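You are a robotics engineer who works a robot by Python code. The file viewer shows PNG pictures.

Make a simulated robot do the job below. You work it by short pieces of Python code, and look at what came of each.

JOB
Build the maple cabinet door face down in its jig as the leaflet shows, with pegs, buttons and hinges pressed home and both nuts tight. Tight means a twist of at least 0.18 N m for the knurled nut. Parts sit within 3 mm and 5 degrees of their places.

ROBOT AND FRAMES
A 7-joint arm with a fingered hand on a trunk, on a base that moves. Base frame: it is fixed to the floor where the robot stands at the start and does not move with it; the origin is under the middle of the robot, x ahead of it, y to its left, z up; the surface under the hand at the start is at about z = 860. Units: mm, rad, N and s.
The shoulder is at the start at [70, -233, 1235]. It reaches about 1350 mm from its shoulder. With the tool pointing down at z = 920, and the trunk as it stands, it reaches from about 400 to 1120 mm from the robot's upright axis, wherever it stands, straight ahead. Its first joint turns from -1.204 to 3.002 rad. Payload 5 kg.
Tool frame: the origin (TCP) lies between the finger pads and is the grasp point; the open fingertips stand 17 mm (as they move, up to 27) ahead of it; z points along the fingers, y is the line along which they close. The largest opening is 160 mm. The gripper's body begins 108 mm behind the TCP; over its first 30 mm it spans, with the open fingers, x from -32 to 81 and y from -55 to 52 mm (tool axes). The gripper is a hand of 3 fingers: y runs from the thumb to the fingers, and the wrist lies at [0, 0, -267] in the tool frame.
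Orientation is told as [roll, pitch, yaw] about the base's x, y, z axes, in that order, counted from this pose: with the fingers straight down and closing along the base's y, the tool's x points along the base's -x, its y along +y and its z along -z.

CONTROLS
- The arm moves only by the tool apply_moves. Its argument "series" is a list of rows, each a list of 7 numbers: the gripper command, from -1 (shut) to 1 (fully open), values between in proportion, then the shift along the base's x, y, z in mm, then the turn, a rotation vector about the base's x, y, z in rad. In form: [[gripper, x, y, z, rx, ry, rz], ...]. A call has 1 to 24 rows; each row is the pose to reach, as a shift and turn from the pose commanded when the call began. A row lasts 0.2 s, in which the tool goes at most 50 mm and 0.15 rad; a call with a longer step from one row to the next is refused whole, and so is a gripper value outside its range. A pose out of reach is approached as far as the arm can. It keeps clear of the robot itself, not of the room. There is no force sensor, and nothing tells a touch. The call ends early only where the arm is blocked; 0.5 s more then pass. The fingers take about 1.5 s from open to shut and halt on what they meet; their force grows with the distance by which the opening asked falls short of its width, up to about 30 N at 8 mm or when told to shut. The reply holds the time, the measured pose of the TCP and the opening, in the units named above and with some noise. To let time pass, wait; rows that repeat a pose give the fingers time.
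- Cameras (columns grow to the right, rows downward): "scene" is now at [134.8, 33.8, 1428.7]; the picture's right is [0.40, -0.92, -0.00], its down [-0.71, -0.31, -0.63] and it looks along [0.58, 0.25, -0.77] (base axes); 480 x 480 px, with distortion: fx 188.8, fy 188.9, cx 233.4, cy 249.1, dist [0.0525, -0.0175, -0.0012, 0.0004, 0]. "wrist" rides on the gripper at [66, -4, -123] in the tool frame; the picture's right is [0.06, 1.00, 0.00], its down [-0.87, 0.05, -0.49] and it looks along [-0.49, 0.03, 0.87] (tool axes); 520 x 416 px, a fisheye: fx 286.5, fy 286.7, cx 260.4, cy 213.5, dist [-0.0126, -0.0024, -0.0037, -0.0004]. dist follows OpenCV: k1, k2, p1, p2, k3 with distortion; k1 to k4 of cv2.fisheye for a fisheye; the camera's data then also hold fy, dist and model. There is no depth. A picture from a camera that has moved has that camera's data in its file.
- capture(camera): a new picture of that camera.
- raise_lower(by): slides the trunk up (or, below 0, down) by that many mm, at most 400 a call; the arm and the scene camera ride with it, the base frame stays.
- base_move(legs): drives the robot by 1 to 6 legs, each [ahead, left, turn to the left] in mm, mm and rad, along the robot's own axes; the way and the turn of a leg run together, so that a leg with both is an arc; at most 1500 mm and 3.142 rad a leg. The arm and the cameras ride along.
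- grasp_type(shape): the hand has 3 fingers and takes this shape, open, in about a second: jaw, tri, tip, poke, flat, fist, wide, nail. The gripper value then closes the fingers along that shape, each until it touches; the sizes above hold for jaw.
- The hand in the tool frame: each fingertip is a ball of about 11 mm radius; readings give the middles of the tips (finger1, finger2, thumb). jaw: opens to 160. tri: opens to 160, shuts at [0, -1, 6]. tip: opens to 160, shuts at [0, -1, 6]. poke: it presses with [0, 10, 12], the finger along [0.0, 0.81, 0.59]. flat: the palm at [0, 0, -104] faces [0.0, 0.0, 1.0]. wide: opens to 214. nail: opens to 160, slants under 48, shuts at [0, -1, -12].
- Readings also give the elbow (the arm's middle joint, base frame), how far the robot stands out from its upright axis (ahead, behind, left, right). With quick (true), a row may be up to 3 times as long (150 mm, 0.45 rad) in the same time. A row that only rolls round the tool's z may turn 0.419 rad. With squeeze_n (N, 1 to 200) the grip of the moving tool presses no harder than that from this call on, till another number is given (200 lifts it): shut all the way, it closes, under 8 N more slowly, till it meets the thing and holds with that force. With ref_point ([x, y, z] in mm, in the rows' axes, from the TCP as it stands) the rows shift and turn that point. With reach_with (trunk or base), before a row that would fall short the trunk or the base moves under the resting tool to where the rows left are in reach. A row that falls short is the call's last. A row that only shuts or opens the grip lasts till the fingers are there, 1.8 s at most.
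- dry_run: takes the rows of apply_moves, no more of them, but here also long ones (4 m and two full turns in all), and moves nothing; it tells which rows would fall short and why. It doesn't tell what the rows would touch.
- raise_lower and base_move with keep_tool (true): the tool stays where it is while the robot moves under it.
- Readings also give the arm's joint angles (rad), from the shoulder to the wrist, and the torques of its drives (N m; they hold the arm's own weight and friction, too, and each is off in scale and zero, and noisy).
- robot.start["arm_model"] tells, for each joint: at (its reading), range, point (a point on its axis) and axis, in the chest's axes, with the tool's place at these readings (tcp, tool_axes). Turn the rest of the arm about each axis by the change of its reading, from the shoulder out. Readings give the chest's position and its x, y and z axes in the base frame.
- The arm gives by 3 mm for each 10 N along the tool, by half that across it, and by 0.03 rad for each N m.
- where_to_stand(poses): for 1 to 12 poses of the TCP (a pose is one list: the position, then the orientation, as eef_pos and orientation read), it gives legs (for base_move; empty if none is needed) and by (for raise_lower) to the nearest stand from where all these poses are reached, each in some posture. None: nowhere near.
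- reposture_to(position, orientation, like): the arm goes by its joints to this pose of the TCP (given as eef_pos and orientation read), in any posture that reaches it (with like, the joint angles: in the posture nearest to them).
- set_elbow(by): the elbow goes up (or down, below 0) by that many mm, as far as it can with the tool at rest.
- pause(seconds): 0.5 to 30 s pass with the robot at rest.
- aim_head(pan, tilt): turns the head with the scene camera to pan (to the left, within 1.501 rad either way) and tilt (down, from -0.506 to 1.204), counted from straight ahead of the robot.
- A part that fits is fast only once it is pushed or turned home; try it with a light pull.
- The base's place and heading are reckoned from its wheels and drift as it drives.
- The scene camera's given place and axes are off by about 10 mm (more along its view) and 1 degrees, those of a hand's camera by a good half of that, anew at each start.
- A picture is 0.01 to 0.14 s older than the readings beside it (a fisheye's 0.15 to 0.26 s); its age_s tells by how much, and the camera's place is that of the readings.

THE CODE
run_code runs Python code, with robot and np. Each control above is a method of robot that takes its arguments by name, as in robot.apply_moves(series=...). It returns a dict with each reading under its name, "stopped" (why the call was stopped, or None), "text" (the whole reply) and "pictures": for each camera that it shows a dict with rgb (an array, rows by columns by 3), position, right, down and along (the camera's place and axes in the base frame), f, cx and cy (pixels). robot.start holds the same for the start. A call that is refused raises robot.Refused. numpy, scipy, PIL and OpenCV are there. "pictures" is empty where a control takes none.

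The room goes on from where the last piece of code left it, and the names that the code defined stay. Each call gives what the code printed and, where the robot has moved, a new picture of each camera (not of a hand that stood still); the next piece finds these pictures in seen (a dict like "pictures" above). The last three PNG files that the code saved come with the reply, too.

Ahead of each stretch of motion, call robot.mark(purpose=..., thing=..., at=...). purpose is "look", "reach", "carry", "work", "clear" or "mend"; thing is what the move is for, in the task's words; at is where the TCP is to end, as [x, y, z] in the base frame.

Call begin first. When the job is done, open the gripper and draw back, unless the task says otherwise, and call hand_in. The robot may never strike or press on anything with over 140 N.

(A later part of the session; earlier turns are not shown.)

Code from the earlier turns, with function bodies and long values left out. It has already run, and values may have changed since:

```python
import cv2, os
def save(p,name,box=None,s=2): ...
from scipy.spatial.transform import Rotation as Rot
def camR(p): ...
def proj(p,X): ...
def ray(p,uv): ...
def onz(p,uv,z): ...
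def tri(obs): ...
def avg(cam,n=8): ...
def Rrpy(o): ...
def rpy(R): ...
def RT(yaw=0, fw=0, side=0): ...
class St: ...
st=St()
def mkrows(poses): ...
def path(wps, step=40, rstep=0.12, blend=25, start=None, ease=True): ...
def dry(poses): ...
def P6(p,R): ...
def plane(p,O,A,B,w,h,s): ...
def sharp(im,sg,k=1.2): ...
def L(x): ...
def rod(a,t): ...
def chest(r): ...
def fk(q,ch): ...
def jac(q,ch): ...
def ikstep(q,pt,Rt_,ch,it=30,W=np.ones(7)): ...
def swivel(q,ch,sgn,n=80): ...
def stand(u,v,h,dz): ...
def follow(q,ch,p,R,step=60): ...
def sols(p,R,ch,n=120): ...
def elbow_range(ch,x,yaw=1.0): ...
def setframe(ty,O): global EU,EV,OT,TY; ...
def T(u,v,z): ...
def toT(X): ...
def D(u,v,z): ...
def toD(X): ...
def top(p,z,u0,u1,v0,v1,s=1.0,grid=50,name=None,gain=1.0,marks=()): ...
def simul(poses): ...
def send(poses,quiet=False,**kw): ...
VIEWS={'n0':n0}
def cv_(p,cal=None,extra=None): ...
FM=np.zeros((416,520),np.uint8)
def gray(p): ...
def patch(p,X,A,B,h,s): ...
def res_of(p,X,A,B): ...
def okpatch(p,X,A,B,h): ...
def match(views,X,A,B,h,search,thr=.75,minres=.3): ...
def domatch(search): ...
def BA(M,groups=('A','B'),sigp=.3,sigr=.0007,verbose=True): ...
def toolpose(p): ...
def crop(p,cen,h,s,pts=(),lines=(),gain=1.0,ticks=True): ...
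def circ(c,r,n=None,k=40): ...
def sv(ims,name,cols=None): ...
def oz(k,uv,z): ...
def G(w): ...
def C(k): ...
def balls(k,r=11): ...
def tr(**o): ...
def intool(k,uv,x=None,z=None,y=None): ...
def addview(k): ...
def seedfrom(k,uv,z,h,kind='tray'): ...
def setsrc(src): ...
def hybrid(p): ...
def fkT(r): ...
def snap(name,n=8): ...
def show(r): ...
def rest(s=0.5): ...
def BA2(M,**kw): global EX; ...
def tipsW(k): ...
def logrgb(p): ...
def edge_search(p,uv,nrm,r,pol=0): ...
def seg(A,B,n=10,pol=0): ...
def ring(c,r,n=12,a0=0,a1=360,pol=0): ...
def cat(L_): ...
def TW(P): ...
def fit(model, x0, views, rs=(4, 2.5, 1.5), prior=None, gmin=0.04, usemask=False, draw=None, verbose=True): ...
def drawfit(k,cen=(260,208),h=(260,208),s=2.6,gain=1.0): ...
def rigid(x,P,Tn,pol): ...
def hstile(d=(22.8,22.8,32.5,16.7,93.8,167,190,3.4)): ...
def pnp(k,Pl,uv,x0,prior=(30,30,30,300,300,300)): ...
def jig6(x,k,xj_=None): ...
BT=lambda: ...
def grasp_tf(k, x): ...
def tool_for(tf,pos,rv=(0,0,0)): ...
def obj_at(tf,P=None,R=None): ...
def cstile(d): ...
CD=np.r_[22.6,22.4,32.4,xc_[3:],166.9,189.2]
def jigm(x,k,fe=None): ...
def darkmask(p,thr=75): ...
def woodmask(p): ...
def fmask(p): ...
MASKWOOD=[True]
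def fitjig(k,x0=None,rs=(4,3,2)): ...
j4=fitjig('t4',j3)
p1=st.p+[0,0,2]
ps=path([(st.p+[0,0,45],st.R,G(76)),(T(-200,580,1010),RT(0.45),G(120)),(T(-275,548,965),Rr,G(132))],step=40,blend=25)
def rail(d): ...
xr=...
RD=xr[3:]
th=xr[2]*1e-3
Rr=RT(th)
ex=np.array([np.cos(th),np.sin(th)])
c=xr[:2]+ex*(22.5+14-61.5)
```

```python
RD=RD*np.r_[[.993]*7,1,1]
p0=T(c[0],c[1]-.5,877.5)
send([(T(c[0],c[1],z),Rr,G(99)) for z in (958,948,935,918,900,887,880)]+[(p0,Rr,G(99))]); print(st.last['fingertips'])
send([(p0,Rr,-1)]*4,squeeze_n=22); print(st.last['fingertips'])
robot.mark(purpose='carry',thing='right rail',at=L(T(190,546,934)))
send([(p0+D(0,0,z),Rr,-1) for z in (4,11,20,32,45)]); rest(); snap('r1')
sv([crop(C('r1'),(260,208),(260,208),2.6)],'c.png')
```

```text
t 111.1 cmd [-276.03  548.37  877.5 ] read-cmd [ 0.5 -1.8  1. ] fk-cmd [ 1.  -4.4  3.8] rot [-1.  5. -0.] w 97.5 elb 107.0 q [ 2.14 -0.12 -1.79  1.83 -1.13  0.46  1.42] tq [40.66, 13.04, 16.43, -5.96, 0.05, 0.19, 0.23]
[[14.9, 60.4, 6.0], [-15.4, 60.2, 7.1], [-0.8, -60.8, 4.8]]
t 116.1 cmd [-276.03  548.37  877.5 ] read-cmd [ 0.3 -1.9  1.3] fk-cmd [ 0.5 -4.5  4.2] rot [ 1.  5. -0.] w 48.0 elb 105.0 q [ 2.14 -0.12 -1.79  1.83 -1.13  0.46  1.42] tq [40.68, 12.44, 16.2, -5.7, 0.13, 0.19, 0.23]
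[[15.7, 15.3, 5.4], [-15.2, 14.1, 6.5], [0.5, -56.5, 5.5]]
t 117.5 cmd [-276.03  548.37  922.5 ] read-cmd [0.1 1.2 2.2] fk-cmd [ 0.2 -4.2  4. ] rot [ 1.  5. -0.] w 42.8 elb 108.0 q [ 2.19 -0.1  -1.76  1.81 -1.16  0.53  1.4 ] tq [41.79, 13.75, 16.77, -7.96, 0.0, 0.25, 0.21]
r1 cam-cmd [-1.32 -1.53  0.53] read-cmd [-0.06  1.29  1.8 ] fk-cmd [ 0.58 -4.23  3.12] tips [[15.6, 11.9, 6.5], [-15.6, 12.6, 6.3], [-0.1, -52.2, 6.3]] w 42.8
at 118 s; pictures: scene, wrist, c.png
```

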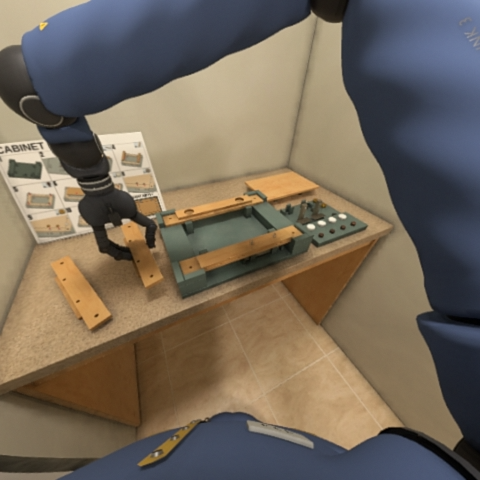

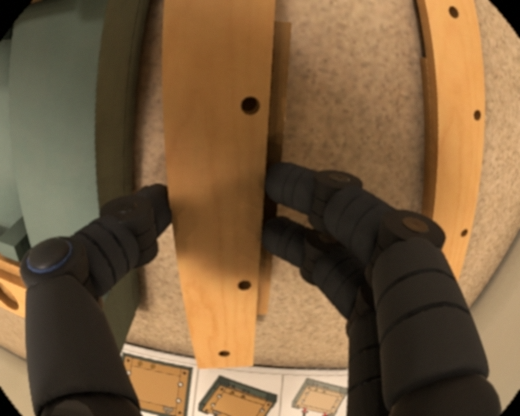

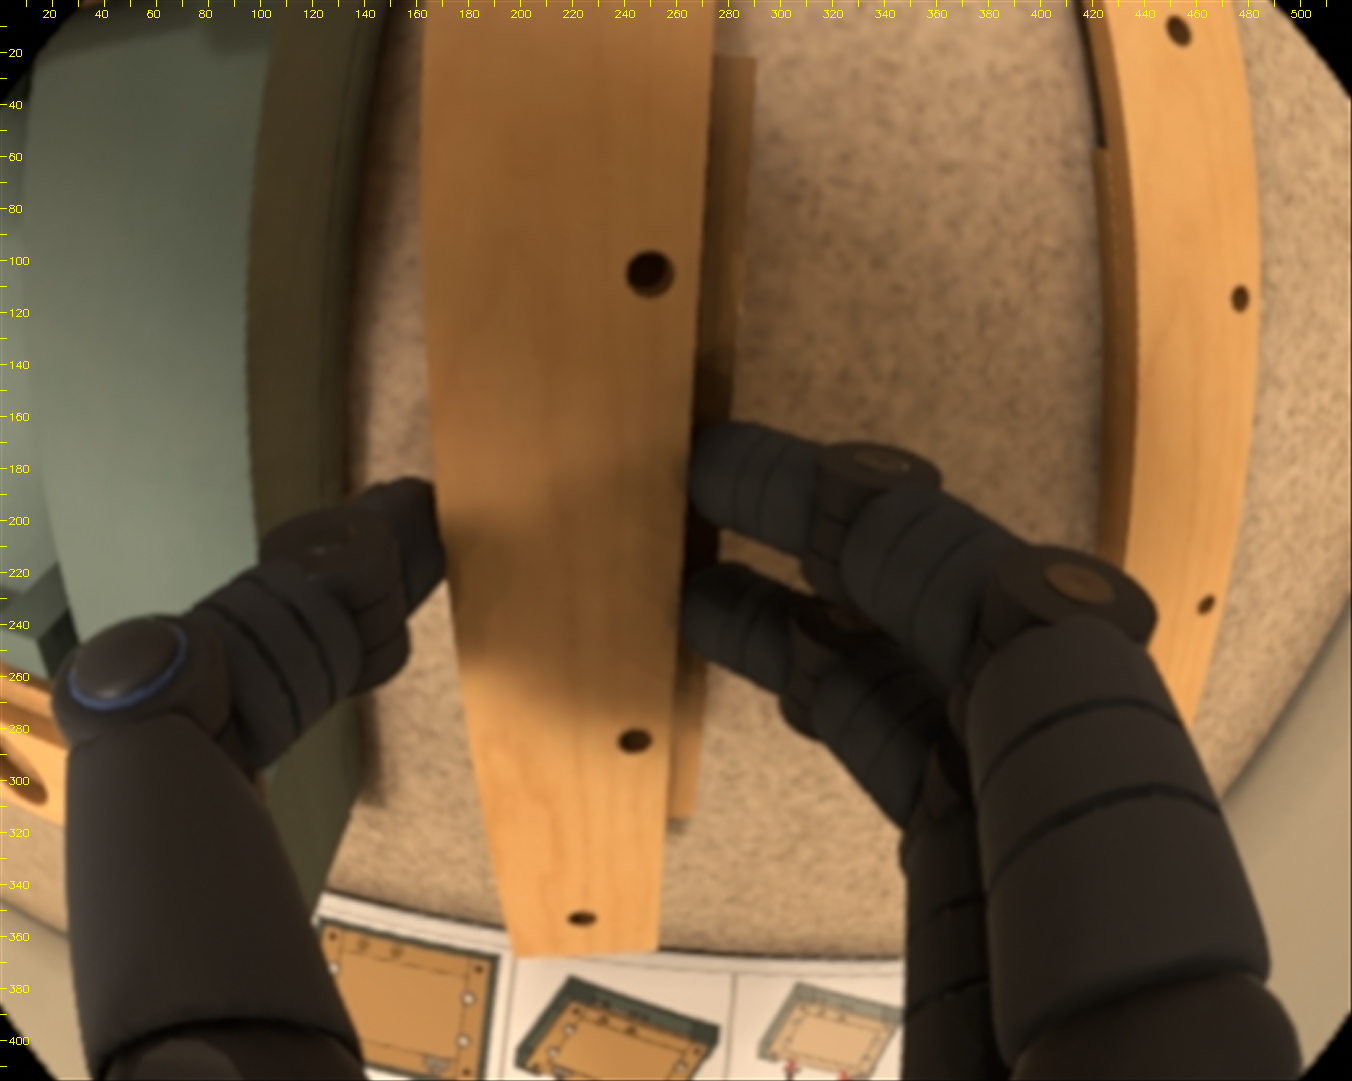

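```python
FMS_add=darkmask(VIEWS['r1'],48); VIEWS['r1']['ex']=FMS_add
def railpnp(k,uvs,x0): return pnp(k,[(-RD[2],-RD[3],20),(-RD[2],RD[3],20),(0,RD[4],20),(RD[0],RD[5],20),(-RD[0],RD[5],20),(-RD[1],-RD[6],10)],uvs,x0)
x0=railpnp('r1',[(249.8,105),(244,284.7),(223.7,353),(197,368),(252.5,365.5),(290.7,22.3)],[-256,552,900,0,-150,150])
_fm=fmask
def fmask(p):
    if 'only' in p: return p['only']|(woodmask(p) if MASKWOOD[0] else 0)
    return _fm(p)
RM=np.zeros_like(FM); cv2.fillPoly(RM,[np.array([(20,416),(16,260),(50,230),(98,200),(160,178),(176,195),(176,225),(160,260),(105,300),(145,416)]),np.array([(342,416),(342,320),(296,280),(258,245),(260,165),(290,157),(365,175),(448,225),(500,416)])],1)
VIEWS['r1']['only']=RM
x1=fit(lambda x,k:rigid(x,*rail(RD)),x0,['r1'],usemask=True,rs=(3,2,1.5)); a=drawfit('r1',(230,208),(110,208),3)
tf=grasp_tf('r1',x1)
w1=tool_for(tf,(-252,552,950),(0,-100,130)); w2=tool_for(tf,(-130,550,972),(0,-20,60)); w3=tool_for(tf,(150,547,965),(0,0,16.5)); w4=tool_for(tf,(191.5,546,938),(0,0,16.5))
ps=path([(*w1,-1),(*w2,-1),(*w3,-1),(*w4,-1)],step=30,blend=20); print(len(ps),simul(ps))
send(ps); rest(); snap('r2'); VIEWS['r2']['only']=RM
x2=fit(lambda x,k:rigid(x,*rail(RD)),obj_at(tf),['r2'],usemask=True,rs=(4,3,2,1.5))
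sv([a,drawfit('r2',(230,208),(110,208),3)],'a.png')
j2=fitjig('r2'); sv([drawfit('r2',gain=1.3)],'b.png')
```

```text
pnp [-253.3   551.41  900.49   15.91 -133.8   155.81] 0.4
fit [-253.2   551.57  901.28   12.47 -154.45  155.12] sd [0.07 0.08 0.15 1.13 5.22 0.42] n 95 med px 0.23
18 (array([ 2.23,  0.59, -2.01,  1.87, -1.24,  0.6 ,  0.84]), np.float64(428.72252057593255), np.float64(0.0012754007490314947))
t 122.2 cmd [171.99 546.06 962.52] read-cmd [ 0.5 -0.1  1.5] fk-cmd [-0.5 -4.5  3.8] rot [-6. -2.  3.] w 43.6 elb 430.0 q [ 2.23  0.58 -2.01  1.86 -1.25  0.61  0.83] tq [46.77, -6.71, 18.42, -7.09, 0.22, 0.34, 0.24]
r2 cam-cmd [ 2.16 -0.36  0.47] read-cmd [ 0.78 -0.24  1.28] fk-cmd [-0.13 -4.06  3.71] tips [[15.6, 11.9, 6.5], [-15.1, 12.8, 6.6], [0.1, -52.5, 5.2]] w 43.6
fit [191.71 545.86 938.08  -5.76  10.37  15.42] sd [0.07 0.1  0.12 1.1  4.24 0.37] n 95 med px 0.16
fit [ 22.87 543.38  17.44  -0.93] sd [0.16 0.15 0.83 0.13] n 48 med px 0.21
at 123 s; pictures: scene, wrist, a.png, b.png
```

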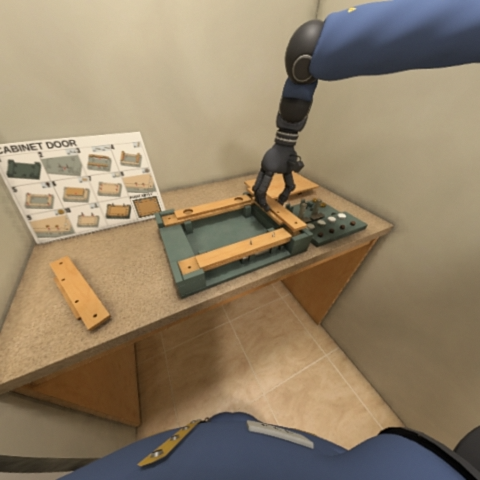

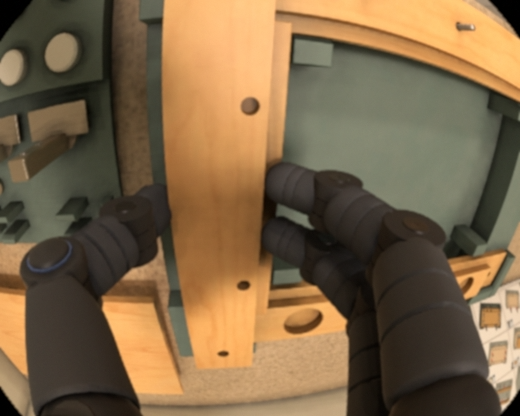

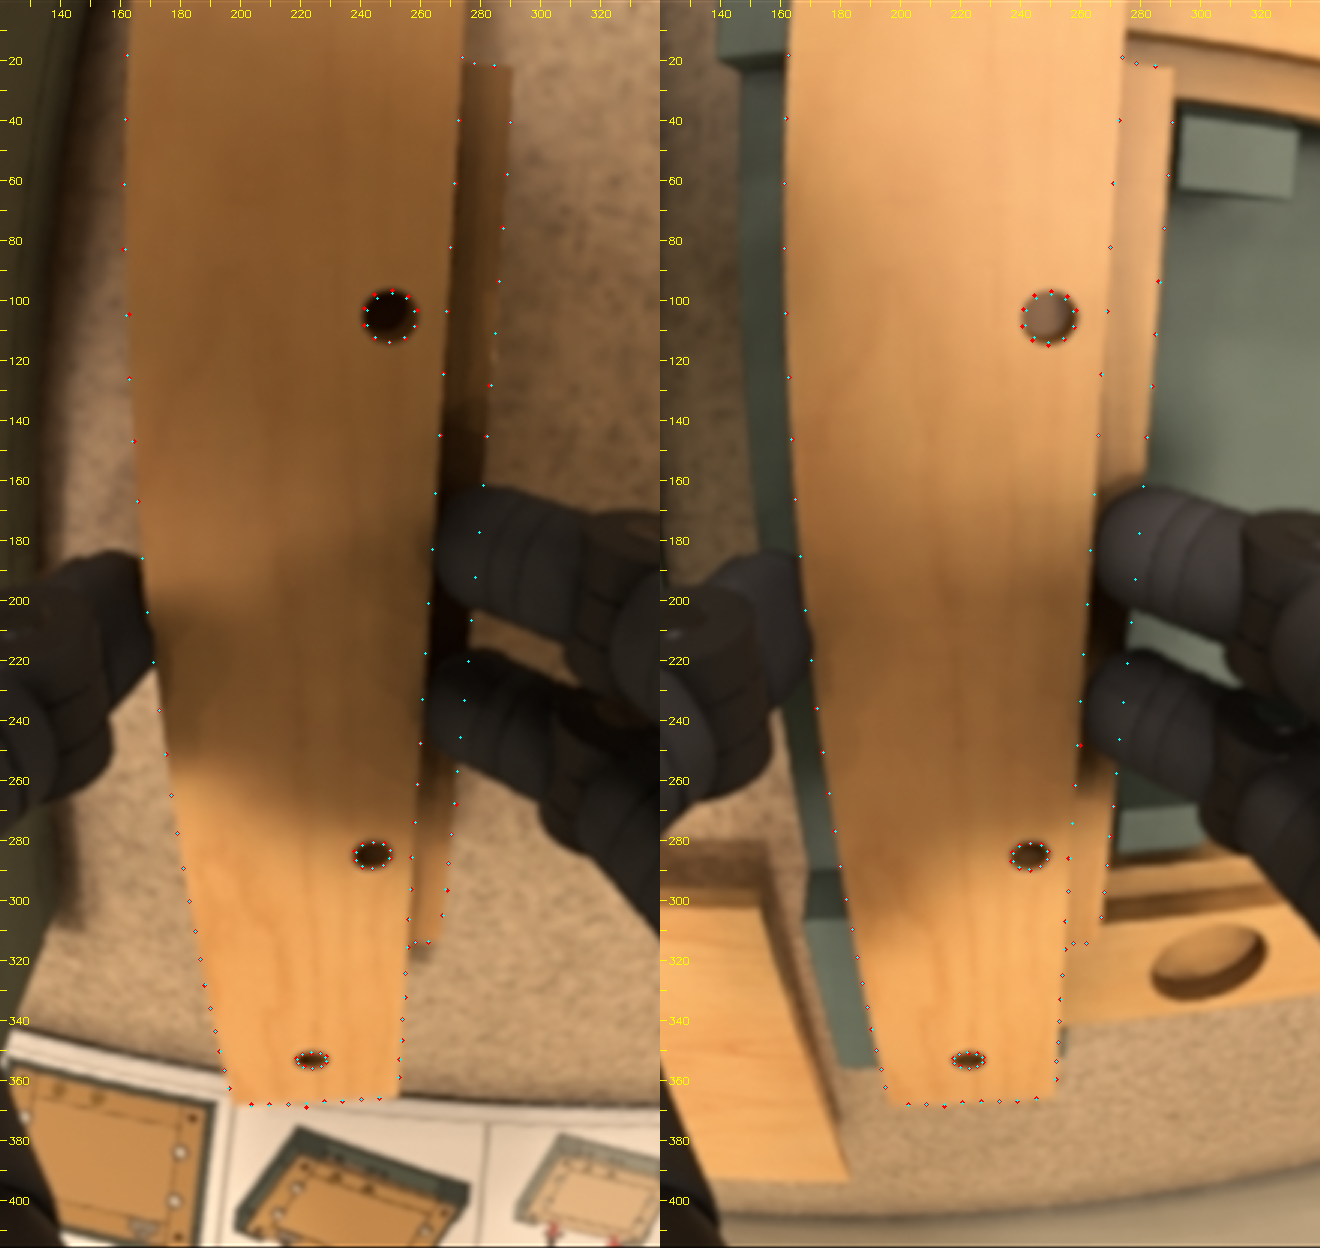

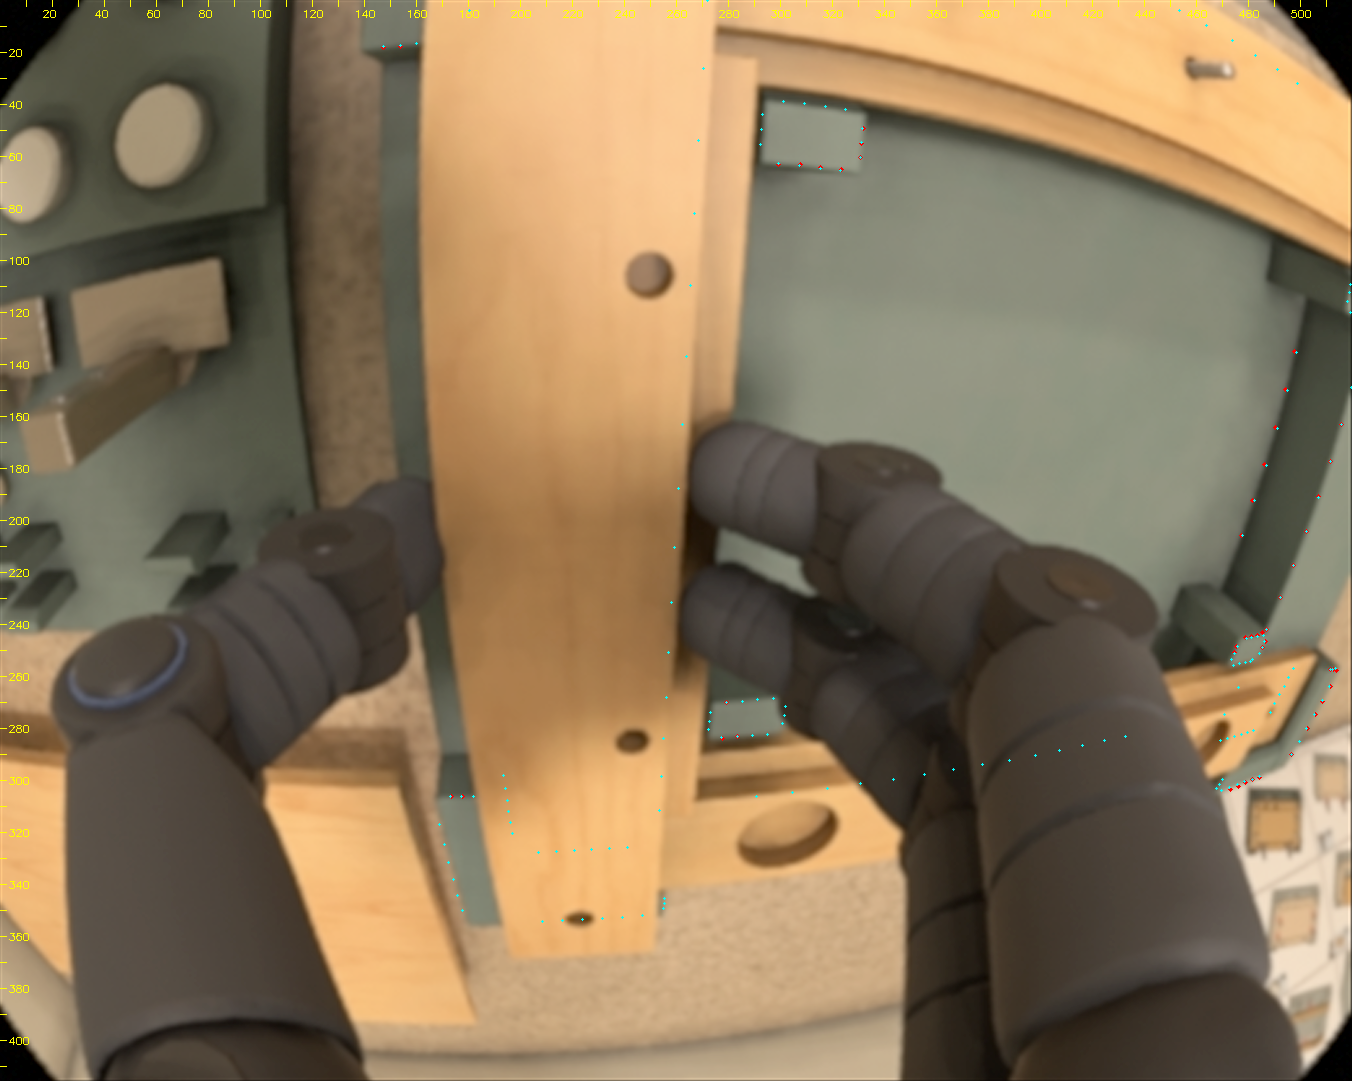

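```python
z0=913.2+j2[3]
def edgefit(k,A,B,nrm,n=8,r=3):
    # offset of a straight edge along nrm (table coordinates)
    x=fit(lambda x,k:seg(np.array(A)+x[0]*np.array(nrm),np.array(B)+x[0]*np.array(nrm),n),[0.],[k],rs=(r,2),verbose=False); return x[0]
def J(j,x,y,z): 
    t=j[2]*1e-3; return np.array([j[0]+x*np.cos(t)-y*np.sin(t),j[1]+x*np.sin(t)+y*np.cos(t),z+j[3]])
n_=edgefit('r2',J(j2,70,-90,923.2),J(j2,125,-90,923.2),(0,1,0)); f_=edgefit('r2',J(j2,100,90,923.2),J(j2,128,90,923.2),(0,1,0),r=1.5)
n2=edgefit('r2',J(j2,70,-100,933.2),J(j2,135,-100,933.2),(0,1,0)); f2=edgefit('r2',J(j2,100,100,933.2),J(j2,130,100,933.2),(0,1,0),r=1.5)
print(n_,f_,n2,f2)
tf=grasp_tf('r2',x2)
c=J(j2,166.9+.6,(n_+f_+n2+f2)/4,0); print(c)
ps=[(*tool_for(tf,(c[0],c[1],z),(0,0,17.2)),-1) for z in (934,928,924,921,918)]
send(ps); rest(); snap('r3'); VIEWS['r3']['only']=RM
x3=fit(lambda x,k:rigid(x,*rail(RD)),obj_at(tf),['r3'],usemask=True,rs=(4,3,2,1.5))
j3=fitjig('r3',j2); sv([drawfit('r3',gain=1.3)],'b.png')
```

```text
1.0834015041015685 0.528015539342432 0.7697067444840674 0.6114344955554992
[190.33 547.04  -0.93]
t 124.5 cmd [170.36 547.06 942.23] read-cmd [0.9 0.  0.2] fk-cmd [-1.3 -3.3  2.5] rot [4. 2. 1.] w 43.7 elb 430.0 q [ 2.21  0.59 -2.02  1.89 -1.22  0.56  0.86] tq [46.72, -7.04, 19.26, -6.25, 0.56, 0.67, 0.19]
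r3 cam-cmd [-0.36 -0.33  0.45] read-cmd [0.63 0.03 0.27] fk-cmd [-2.66 -4.    1.91] tips [[15.6, 11.9, 6.5], [-15.1, 12.8, 6.6], [0.1, -52.5, 5.2]] w 43.7
fit [190.37 547.15 918.01   2.09   1.72  16.1 ] sd [0.07 0.13 0.13 1.12 4.77 0.4 ] n 95 med px 0.18
fit [ 24.18 543.2   18.05  -0.24] sd [0.1  0.11 0.68 0.1 ] n 54 med px 0.26
at 125 s; pictures: scene, wrist, b.png
```

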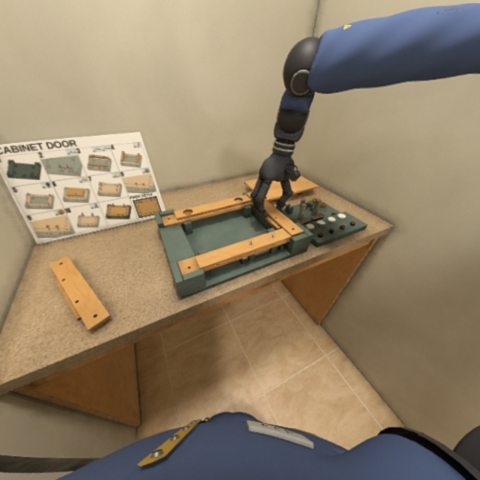

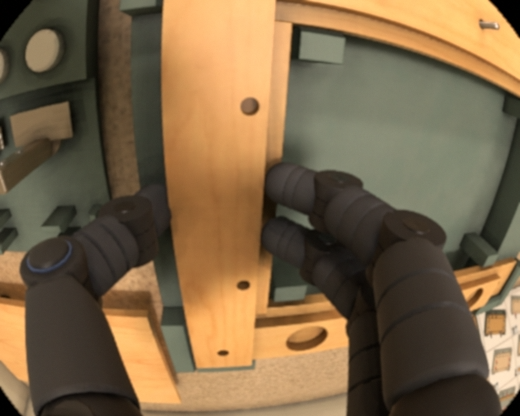

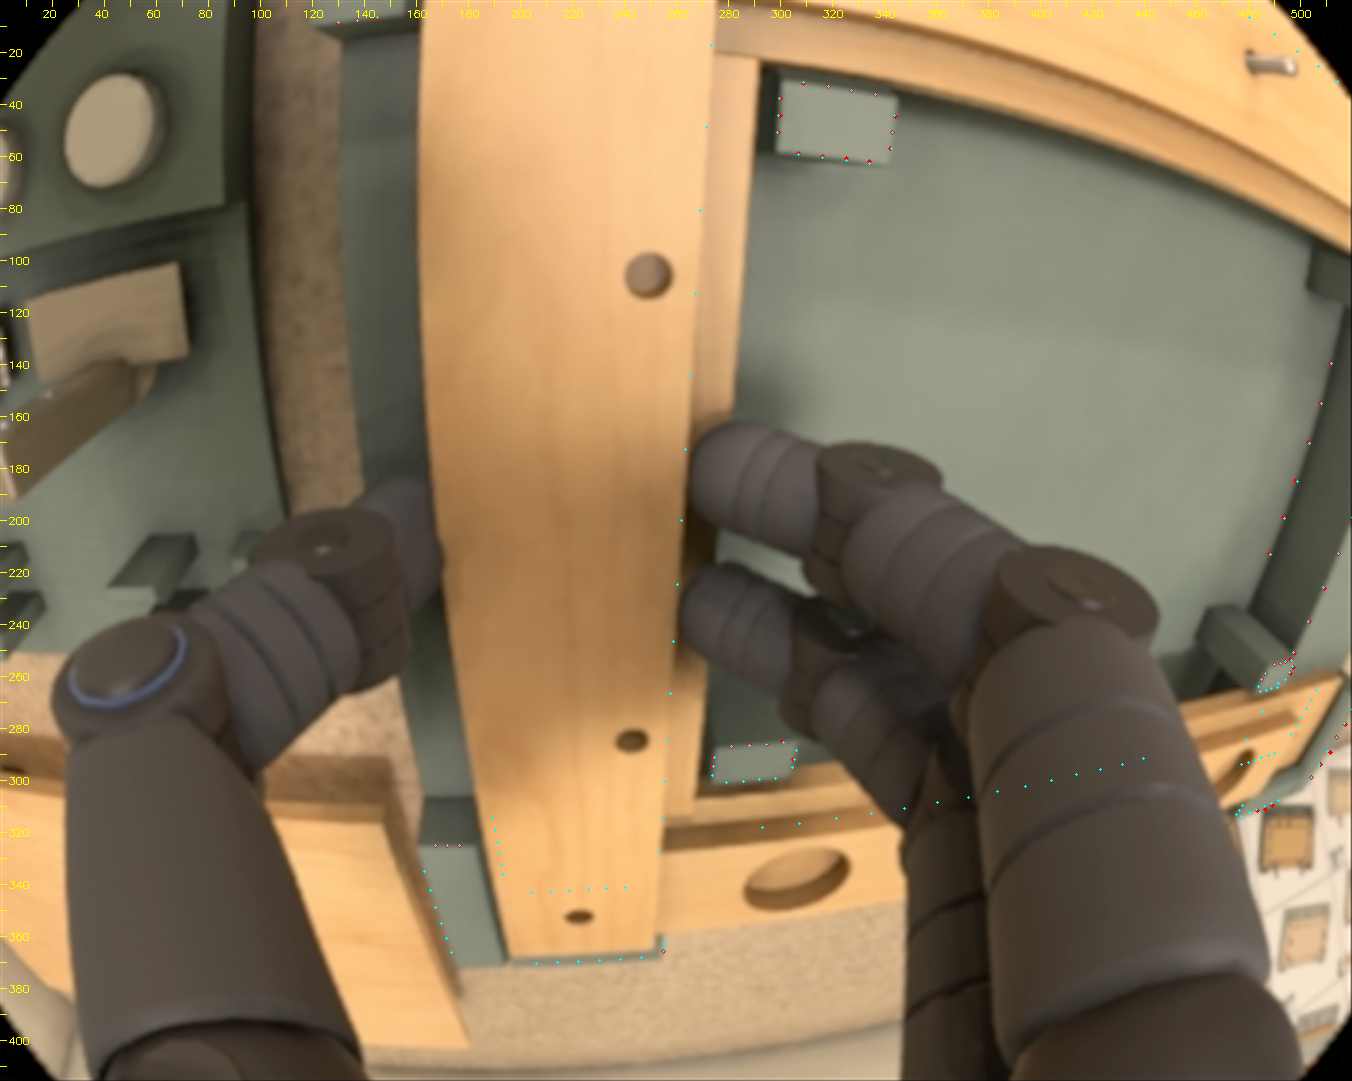

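```python
ps=[(*tool_for(tf,(c[0]+.4,c[1]-.3,z),(0,0,17.5)),-1) for z in (915,912)]
send(ps); snap('r4'); VIEWS['r4']['only']=RM
x4=fit(lambda x,k:rigid(x,*rail(RD)),obj_at(tf),['r4'],usemask=True,rs=(4,3,2,1.5)); j4=fitjig('r4',j3)
if x4[2]-j4[3]<916:
    robot.mark(purpose='clear',thing='right rail',at=L(st.p+[0,0,50]))
    p1=st.p+[0,0,1.5]
    send([(st.p,st.R,G(60)),(p1,st.R,G(100)),(p1,st.R,G(100))],squeeze_n=200); rest(); snap('r5')
    x5=fit(lambda x,k:rigid(x,*rail(RD)),[c[0],c[1],913,0,0,17],['r5'],usemask=True,rs=(4,3,2,1.5)); j5=fitjig('r5',j3); sv([crop(C('r5'),(260,208),(260,208),2.6)],'b.png')
sv([crop(avg('scene'),(275,218),(50,35),9,gain=1.3)],'a.png')
```

```text
t 125.7 cmd [170.76 546.76 936.23] read-cmd [ 1.1 -0.4  2.8] fk-cmd [-2.  -4.2  4.4] rot [ 3. -2.  3.] w 43.7 elb 427.0 q [ 2.21  0.59 -2.02  1.89 -1.22  0.55  0.86] tq [42.6, -6.63, 15.91, -4.7, 0.36, 0.75, 0.3]
r4 cam-cmd [-0.67 -0.62  3.08] read-cmd [ 1.13 -0.41  2.77] fk-cmd [-1.96 -4.24  4.4 ] tips [[15.6, 11.9, 6.5], [-15.1, 12.8, 6.6], [0.1, -52.5, 5.2]] w 43.7
fit [190.84 546.92 912.08   4.78  -2.21  15.46] sd [0.08 0.14 0.13 1.12 5.04 0.42] n 94 med px 0.2
fit [ 24.18 543.11  18.49  -3.75] sd [0.1  0.12 0.75 0.14] n 57 med px 0.49
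t 131.6 cmd [170.76 546.76 937.73] read-cmd [-0.6 -1.1 -0.6] fk-cmd [-1.5 -3.8  2.3] rot [2. 4. 1.] w 109.0 elb 431.0 q [ 2.2   0.59 -2.02  1.89 -1.21  0.56  0.86] tq [45.63, -5.83, 18.74, -6.26, 0.48, 0.45, 0.25]
r5 cam-cmd [-0.55 -1.7   0.49] read-cmd [0.19 0.24 1.17] fk-cmd [-1.9  -4.06  2.1 ] tips [[15.6, 59.5, 6.9], [-14.7, 60.2, 5.7], [0.2, -67.7, 4.8]] w 103.8
fit [189.99 547.11 913.19   0.39   1.49  16.16] sd [0.06 0.11 0.12 1.   4.05 0.41] n 108 med px 0.18
fit [ 24.23 543.87  16.53   0.08] sd [0.1  0.12 0.71 0.17] n 44 med px 0.38
at 132 s; pictures: scene, wrist, b.png, a.png
```

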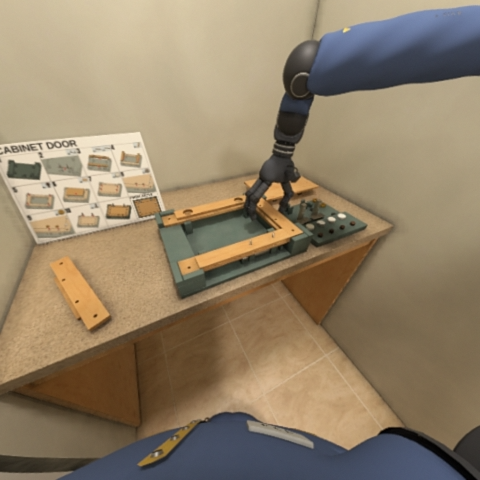

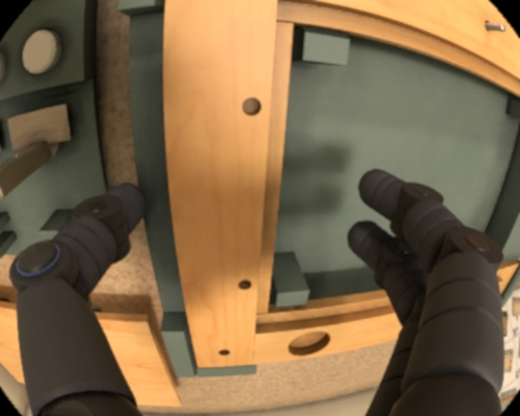

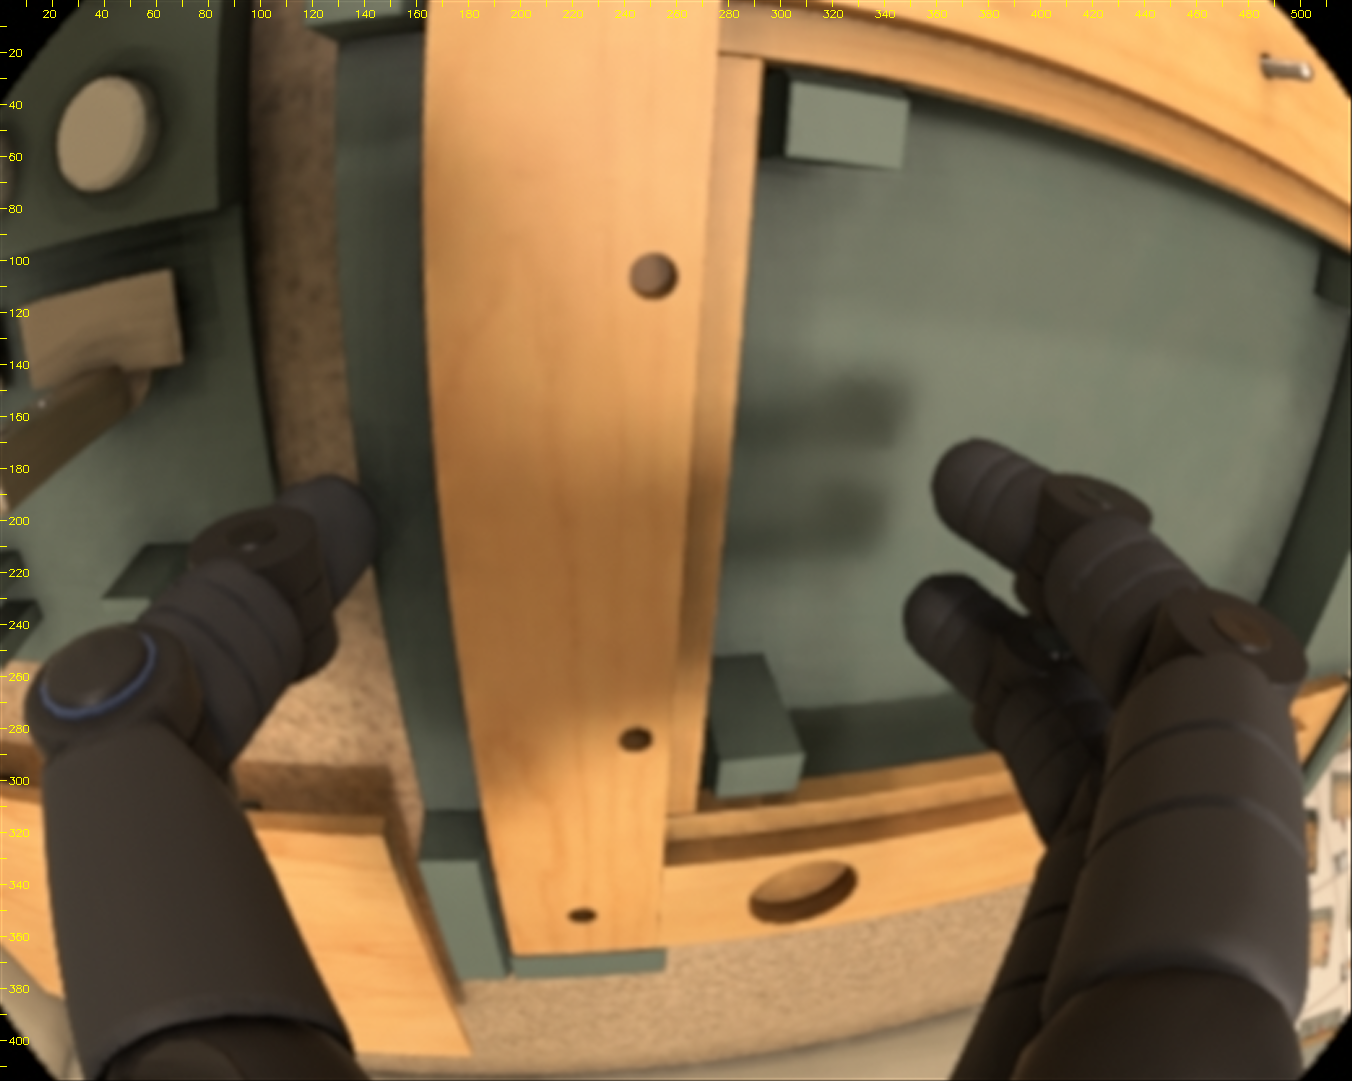

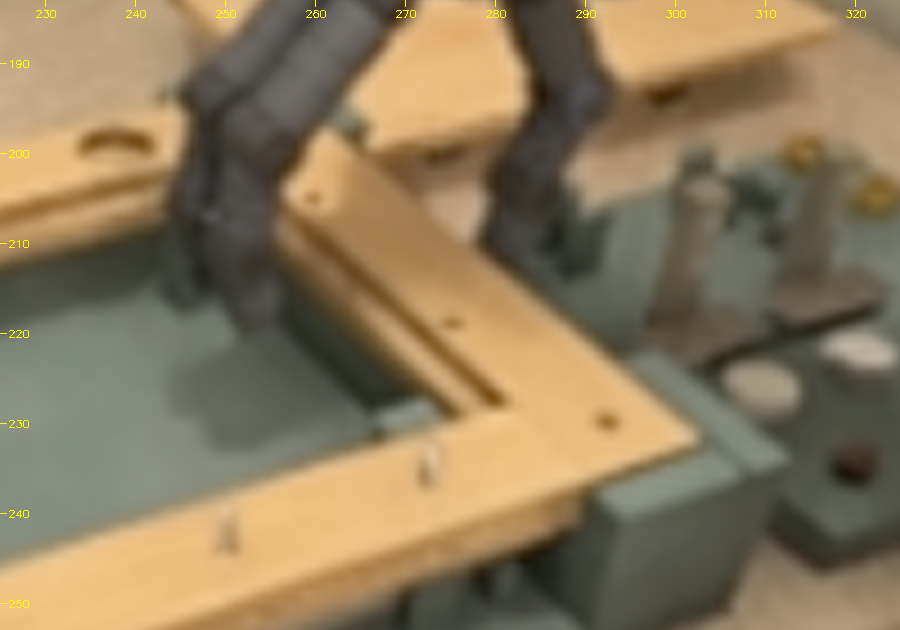

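```python
th=0.413; Rr=RT(th); c=np.array([-423.1,516.1])-5*np.array([np.cos(th),np.sin(th)])
ps=path([(st.p+[0,0,45],st.R,G(100)),(T(-200,530,990),RT(.3),G(76)),(T(c[0]+10,c[1],960),Rr,G(74)),(T(c[0],c[1],920),Rr,G(74))],step=42,blend=20); print(len(ps),simul(ps))
r=dry(ps+[(T(c[0],c[1],876),Rr,G(74))])
if 'would fall short' not in r:
    send(ps[:2],quiet=True); robot.mark(purpose='reach',thing='left rail',at=L(T(c[0],c[1],877)))
    send(ps[2:]); rest(); snap('l0')
    xl=fit(lambda x,k:rigid([x[0],x[1],x[3],0,0,x[2]],*rail(RD)),[-423.1,516.1,413,858.5],['l0'],usemask=True,rs=(5,3,2,1.5)); sv([drawfit('l0')],'b.png'); print(tipsW('l0'))
```

```text
18 (array([ 2.23, -0.34, -1.68,  1.68, -1.14,  0.57,  1.28]), np.float64(429.8083200182642), np.float64(0.003025726820110298))
every row is in reach
fingertips at the last pose, as now bent (base frame): [[285.0, 607.0, 870.0], [306.0, 628.0, 871.0], [383.0, 525.0, 872.0]]
t 137.4 cmd [-427.68  514.09  920.  ] read-cmd [ 0.3 -0.1  1.3] fk-cmd [ 1.6 -4.4  4.8] rot [ 2. -1. -2.] w 74.7 elb -23.0 q [ 2.23 -0.34 -1.68  1.69 -1.14  0.56  1.28] tq [34.87, 21.58, 16.29, -7.8, -0.01, 0.12, 0.22]
l0 cam-cmd [-0.41 -0.82  0.39] read-cmd [ 0.31 -0.21  1.4 ] fk-cmd [ 1.61 -4.37  4.81] tips [[15.6, 48.0, 6.5], [-14.7, 48.2, 5.4], [0.2, -48.5, 4.9]] w 74.7
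fit [-421.94  515.73  413.12  858.38] sd [0.04 0.07 0.41 0.11] n 114 med px 0.16
[[-465.42  480.6   913.4 ]
 [-477.72  508.28  914.49]
 [-383.14  533.31  915.2 ]]
at 138 s; pictures: scene, wrist, b.png
```

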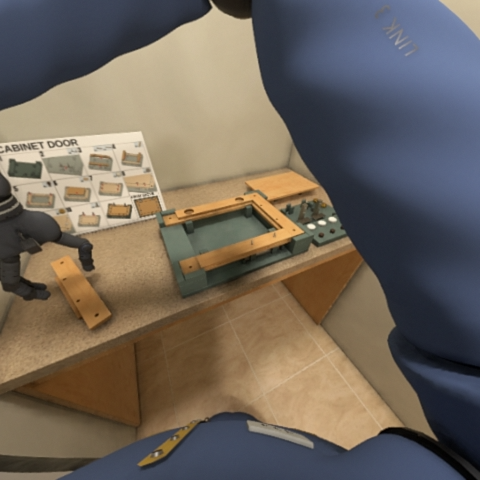

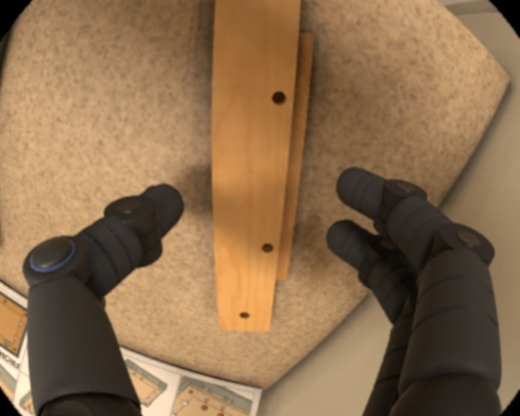

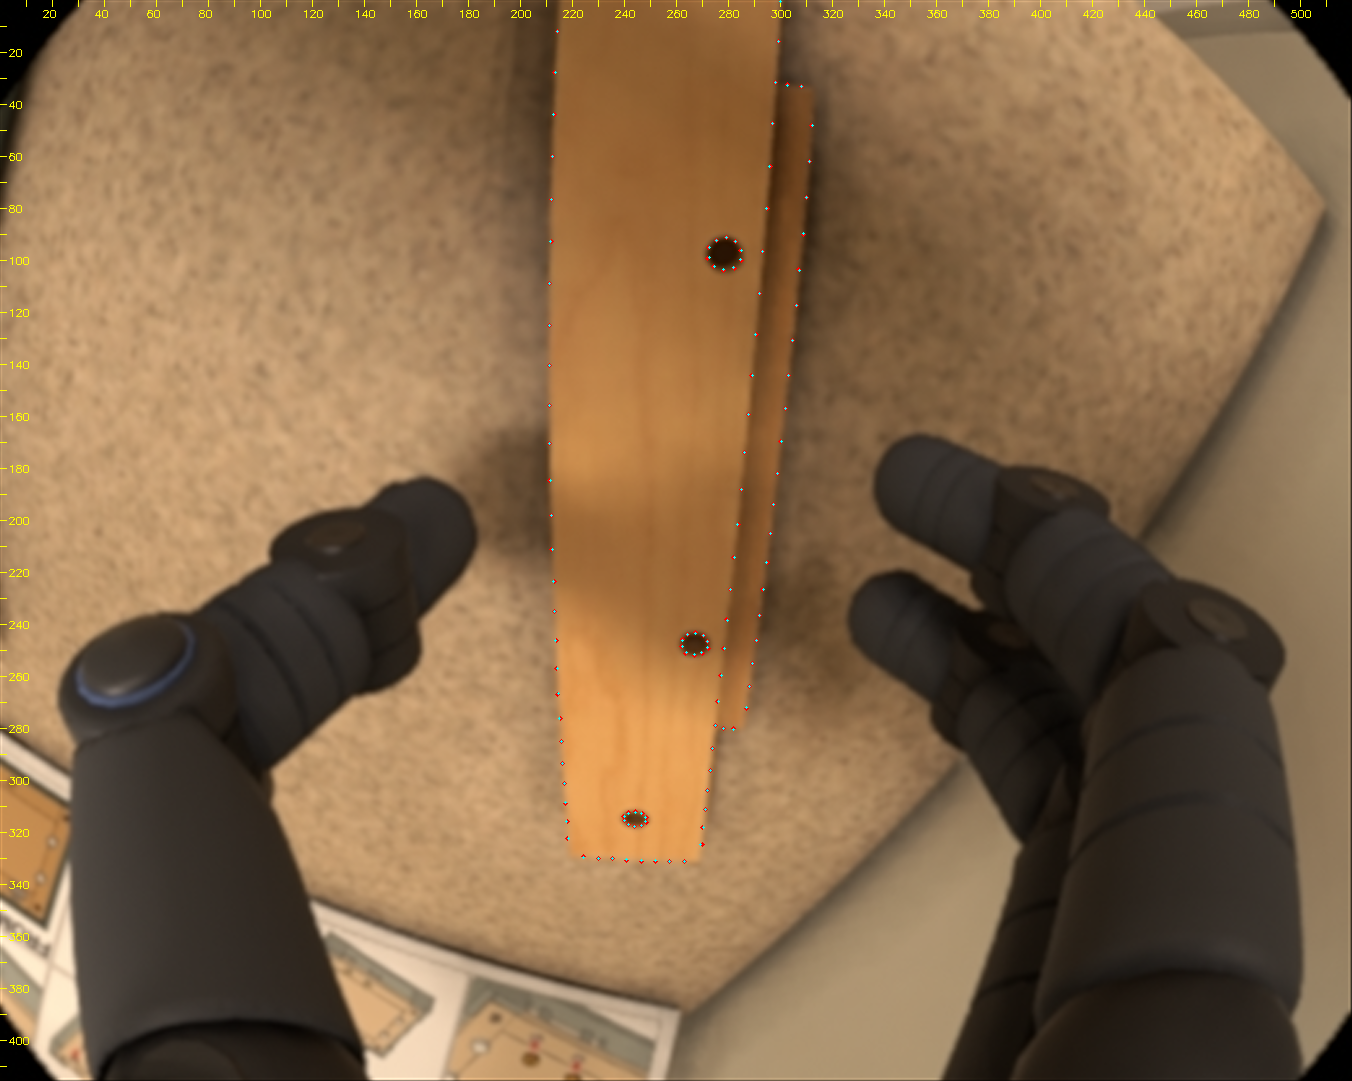

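```python
c=xl[:2]-5*np.array([np.cos(th),np.sin(th)]); p0=T(c[0],c[1],877.3)
send([(T(c[0],c[1],z),Rr,G(68)) for z in (906,891,881)]+[(p0,Rr,G(68))]); print(st.last['fingertips'])
send([(p0,Rr,-1)]*2,squeeze_n=22); print(st.last['fingertips'])
robot.mark(purpose='carry',thing='left rail',at=L(T(-142,540,934)))
send([(p0+D(u,0,z),Rr,-1) for u,z in ((0,1),(0,5),(1,12),(4,22),(10,34))]); rest(); snap('l1')
sv([crop(C('l1'),(260,208),(260,208),2.6)],'c.png')
```

```text
t 139.0 cmd [-426.52  513.73  877.3 ] read-cmd [ 1.3 -1.9  1.5] fk-cmd [ 1.9 -5.8  3.6] rot [ 1. -1.  2.] w 66.9 elb -27.0 q [ 2.18 -0.35 -1.72  1.71 -1.11  0.51  1.31] tq [34.91, 19.87, 16.03, -7.12, 0.14, 0.04, 0.2]
[[14.9, 44.0, 6.0], [-15.0, 44.7, 6.4], [-0.7, -45.1, 4.7]]
t 140.1 cmd [-426.52  513.73  877.3 ] read-cmd [ 1.4 -1.4  1.6] fk-cmd [ 2.3 -4.9  4.1] rot [-3.  1. -0.] w 51.2 elb -28.0 q [ 2.18 -0.35 -1.72  1.71 -1.11  0.51  1.3 ] tq [35.57, 20.4, 15.65, -6.66, -0.11, 0.11, 0.2]
[[14.9, 35.9, 5.5], [-15.3, 36.6, 6.0], [0.3, -36.8, 5.5]]
t 141.7 cmd [-416.52  513.73  911.3 ] read-cmd [ 0.6 -1.   0.1] fk-cmd [ 2.3 -5.1  2.6] rot [-1. -1.  1.] w 41.9 elb -15.0 q [ 2.22 -0.32 -1.69  1.72 -1.13  0.55  1.29] tq [36.86, 21.11, 16.41, -8.4, -0.1, 0.3, 0.15]
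l1 cam-cmd [-0.8  -1.96  1.33] read-cmd [ 0.65 -0.95  0.1 ] fk-cmd [ 2.45 -4.75  3.34] tips [[14.4, 33.5, 7.1], [-14.8, 33.4, 7.4], [1.1, -30.0, 4.2]] w 41.9
at 142 s; pictures: scene, wrist, c.png
```

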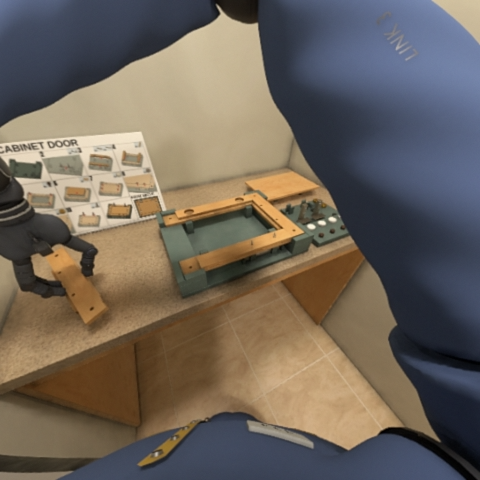

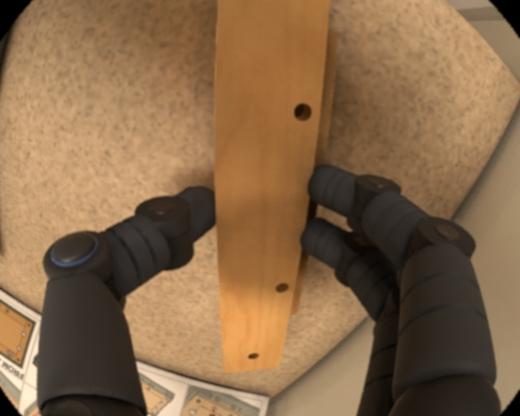

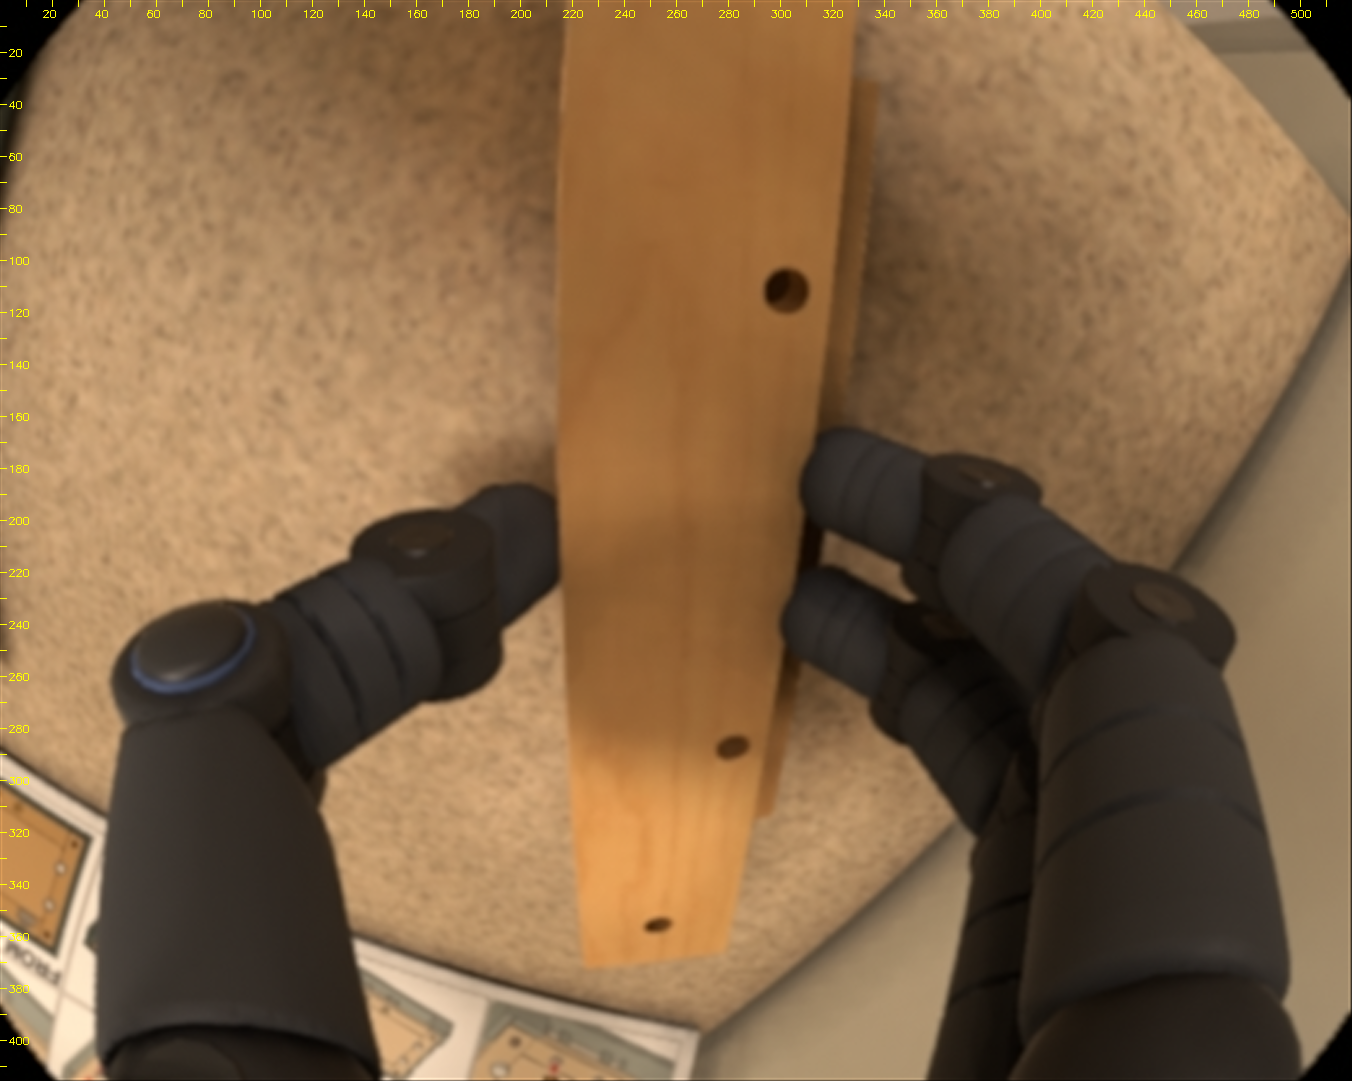

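```python
x0=railpnp('l1',[(302.3,111.5),(281.5,287),(252.8,355.7),(225,372.3),(279,366),(338,31.5)],[-416,514,890,30,-170,413])
x1=fit(lambda x,k:rigid(x,*rail(RD)),x0,['l1'],usemask=True,rs=(3,2,1.5)); a=drawfit('l1',(270,208),(110,208),3)
tf=grasp_tf('l1',x1); tf=(tf[0],tf[1]@np.diag([-1.,-1,1]))
def railL(d):
    P,Tn,pol=rail(d); return P*[-1,-1,1],Tn*[-1,-1,1],pol
th0=0.413-np.pi
def wp(u,v,z,th,roll=0):
    rv=(Rot.from_euler('z',th)*Rot.from_euler('y',roll)).as_rotvec()*1e3; return (*tool_for(tf,(u,v,z),rv),-1)
ws=[wp(-395,520,925,th0+.05,.14)]
for t in np.linspace(0,1,7)[1:]: ws.append(wp(-395+(252)*t,520+20*t,960+8*np.sin(np.pi*t),th0+.05+(0.0165-th0-.05)*t,.14*max(0,1-2*t)))
ws.append(wp(-143,540.3,938,0.0165))
ps=path(ws,step=30,rstep=.14,blend=12); print(len(ps),simul(ps)); r=dry(ps)
if 'would fall short' not in r:
    send(ps); rest(); snap('l2')
    x2=fit(lambda x,k:rigid(x,*railL(RD)),obj_at(tf),['l2'],usemask=True,rs=(4,3,2,1.5))
    sv([a,drawfit('l2',(270,208),(110,208),3)],'a.png')
    j2=fitjig('l2'); sv([drawfit('l2',gain=1.3)],'b.png')
```

```text
pnp [-415.72  514.98  889.87   41.71 -179.04  414.09] 0.4
fit [-415.2   514.69  891.44   35.04 -194.27  415.55] sd [0.11 0.12 0.25 1.34 4.73 0.57] n 92 med px 0.26
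23 (array([ 2.67, -0.19, -2.25,  1.93, -0.6 ,  0.77, -1.54]), np.float64(62.30064153694726), np.float64(0.001666532779389875))
every row is in reach
fingertips at the last pose, as now bent (base frame): [[482.0, 290.0, 958.0], [454.0, 279.0, 958.0], [447.0, 343.0, 949.0]]
t 148.0 cmd [-145.3   540.72  957.79] read-cmd [-0.8 -0.9  1.3] fk-cmd [ 0.1 -4.6  3.6] rot [-3. -4. -2.] w 42.6 elb 40.0 q [ 2.57 -0.13 -2.14  1.92 -0.82  0.73 -1.61] tq [35.13, 18.34, 8.24, -11.25, -0.85, 0.22, 0.23]
l2 cam-cmd [-3.1  -1.33  0.48] read-cmd [-0.79 -0.91  1.41] fk-cmd [ 0.1  -4.57  3.62] tips [[15.2, 32.2, 5.4], [-15.3, 32.1, 5.3], [0.2, -31.4, 3.7]] w 42.6
fit [-143.31  540.25  937.51   -6.72  -17.59   12.05] sd [0.1  0.1  0.18 1.36 4.33 0.52] n 93 med px 0.19
fit [ 23.45 543.59  20.69  -0.72] sd [0.16 0.22 1.15 0.17] n 22 med px 0.22
at 149 s; pictures: scene, wrist, a.png, b.png
```

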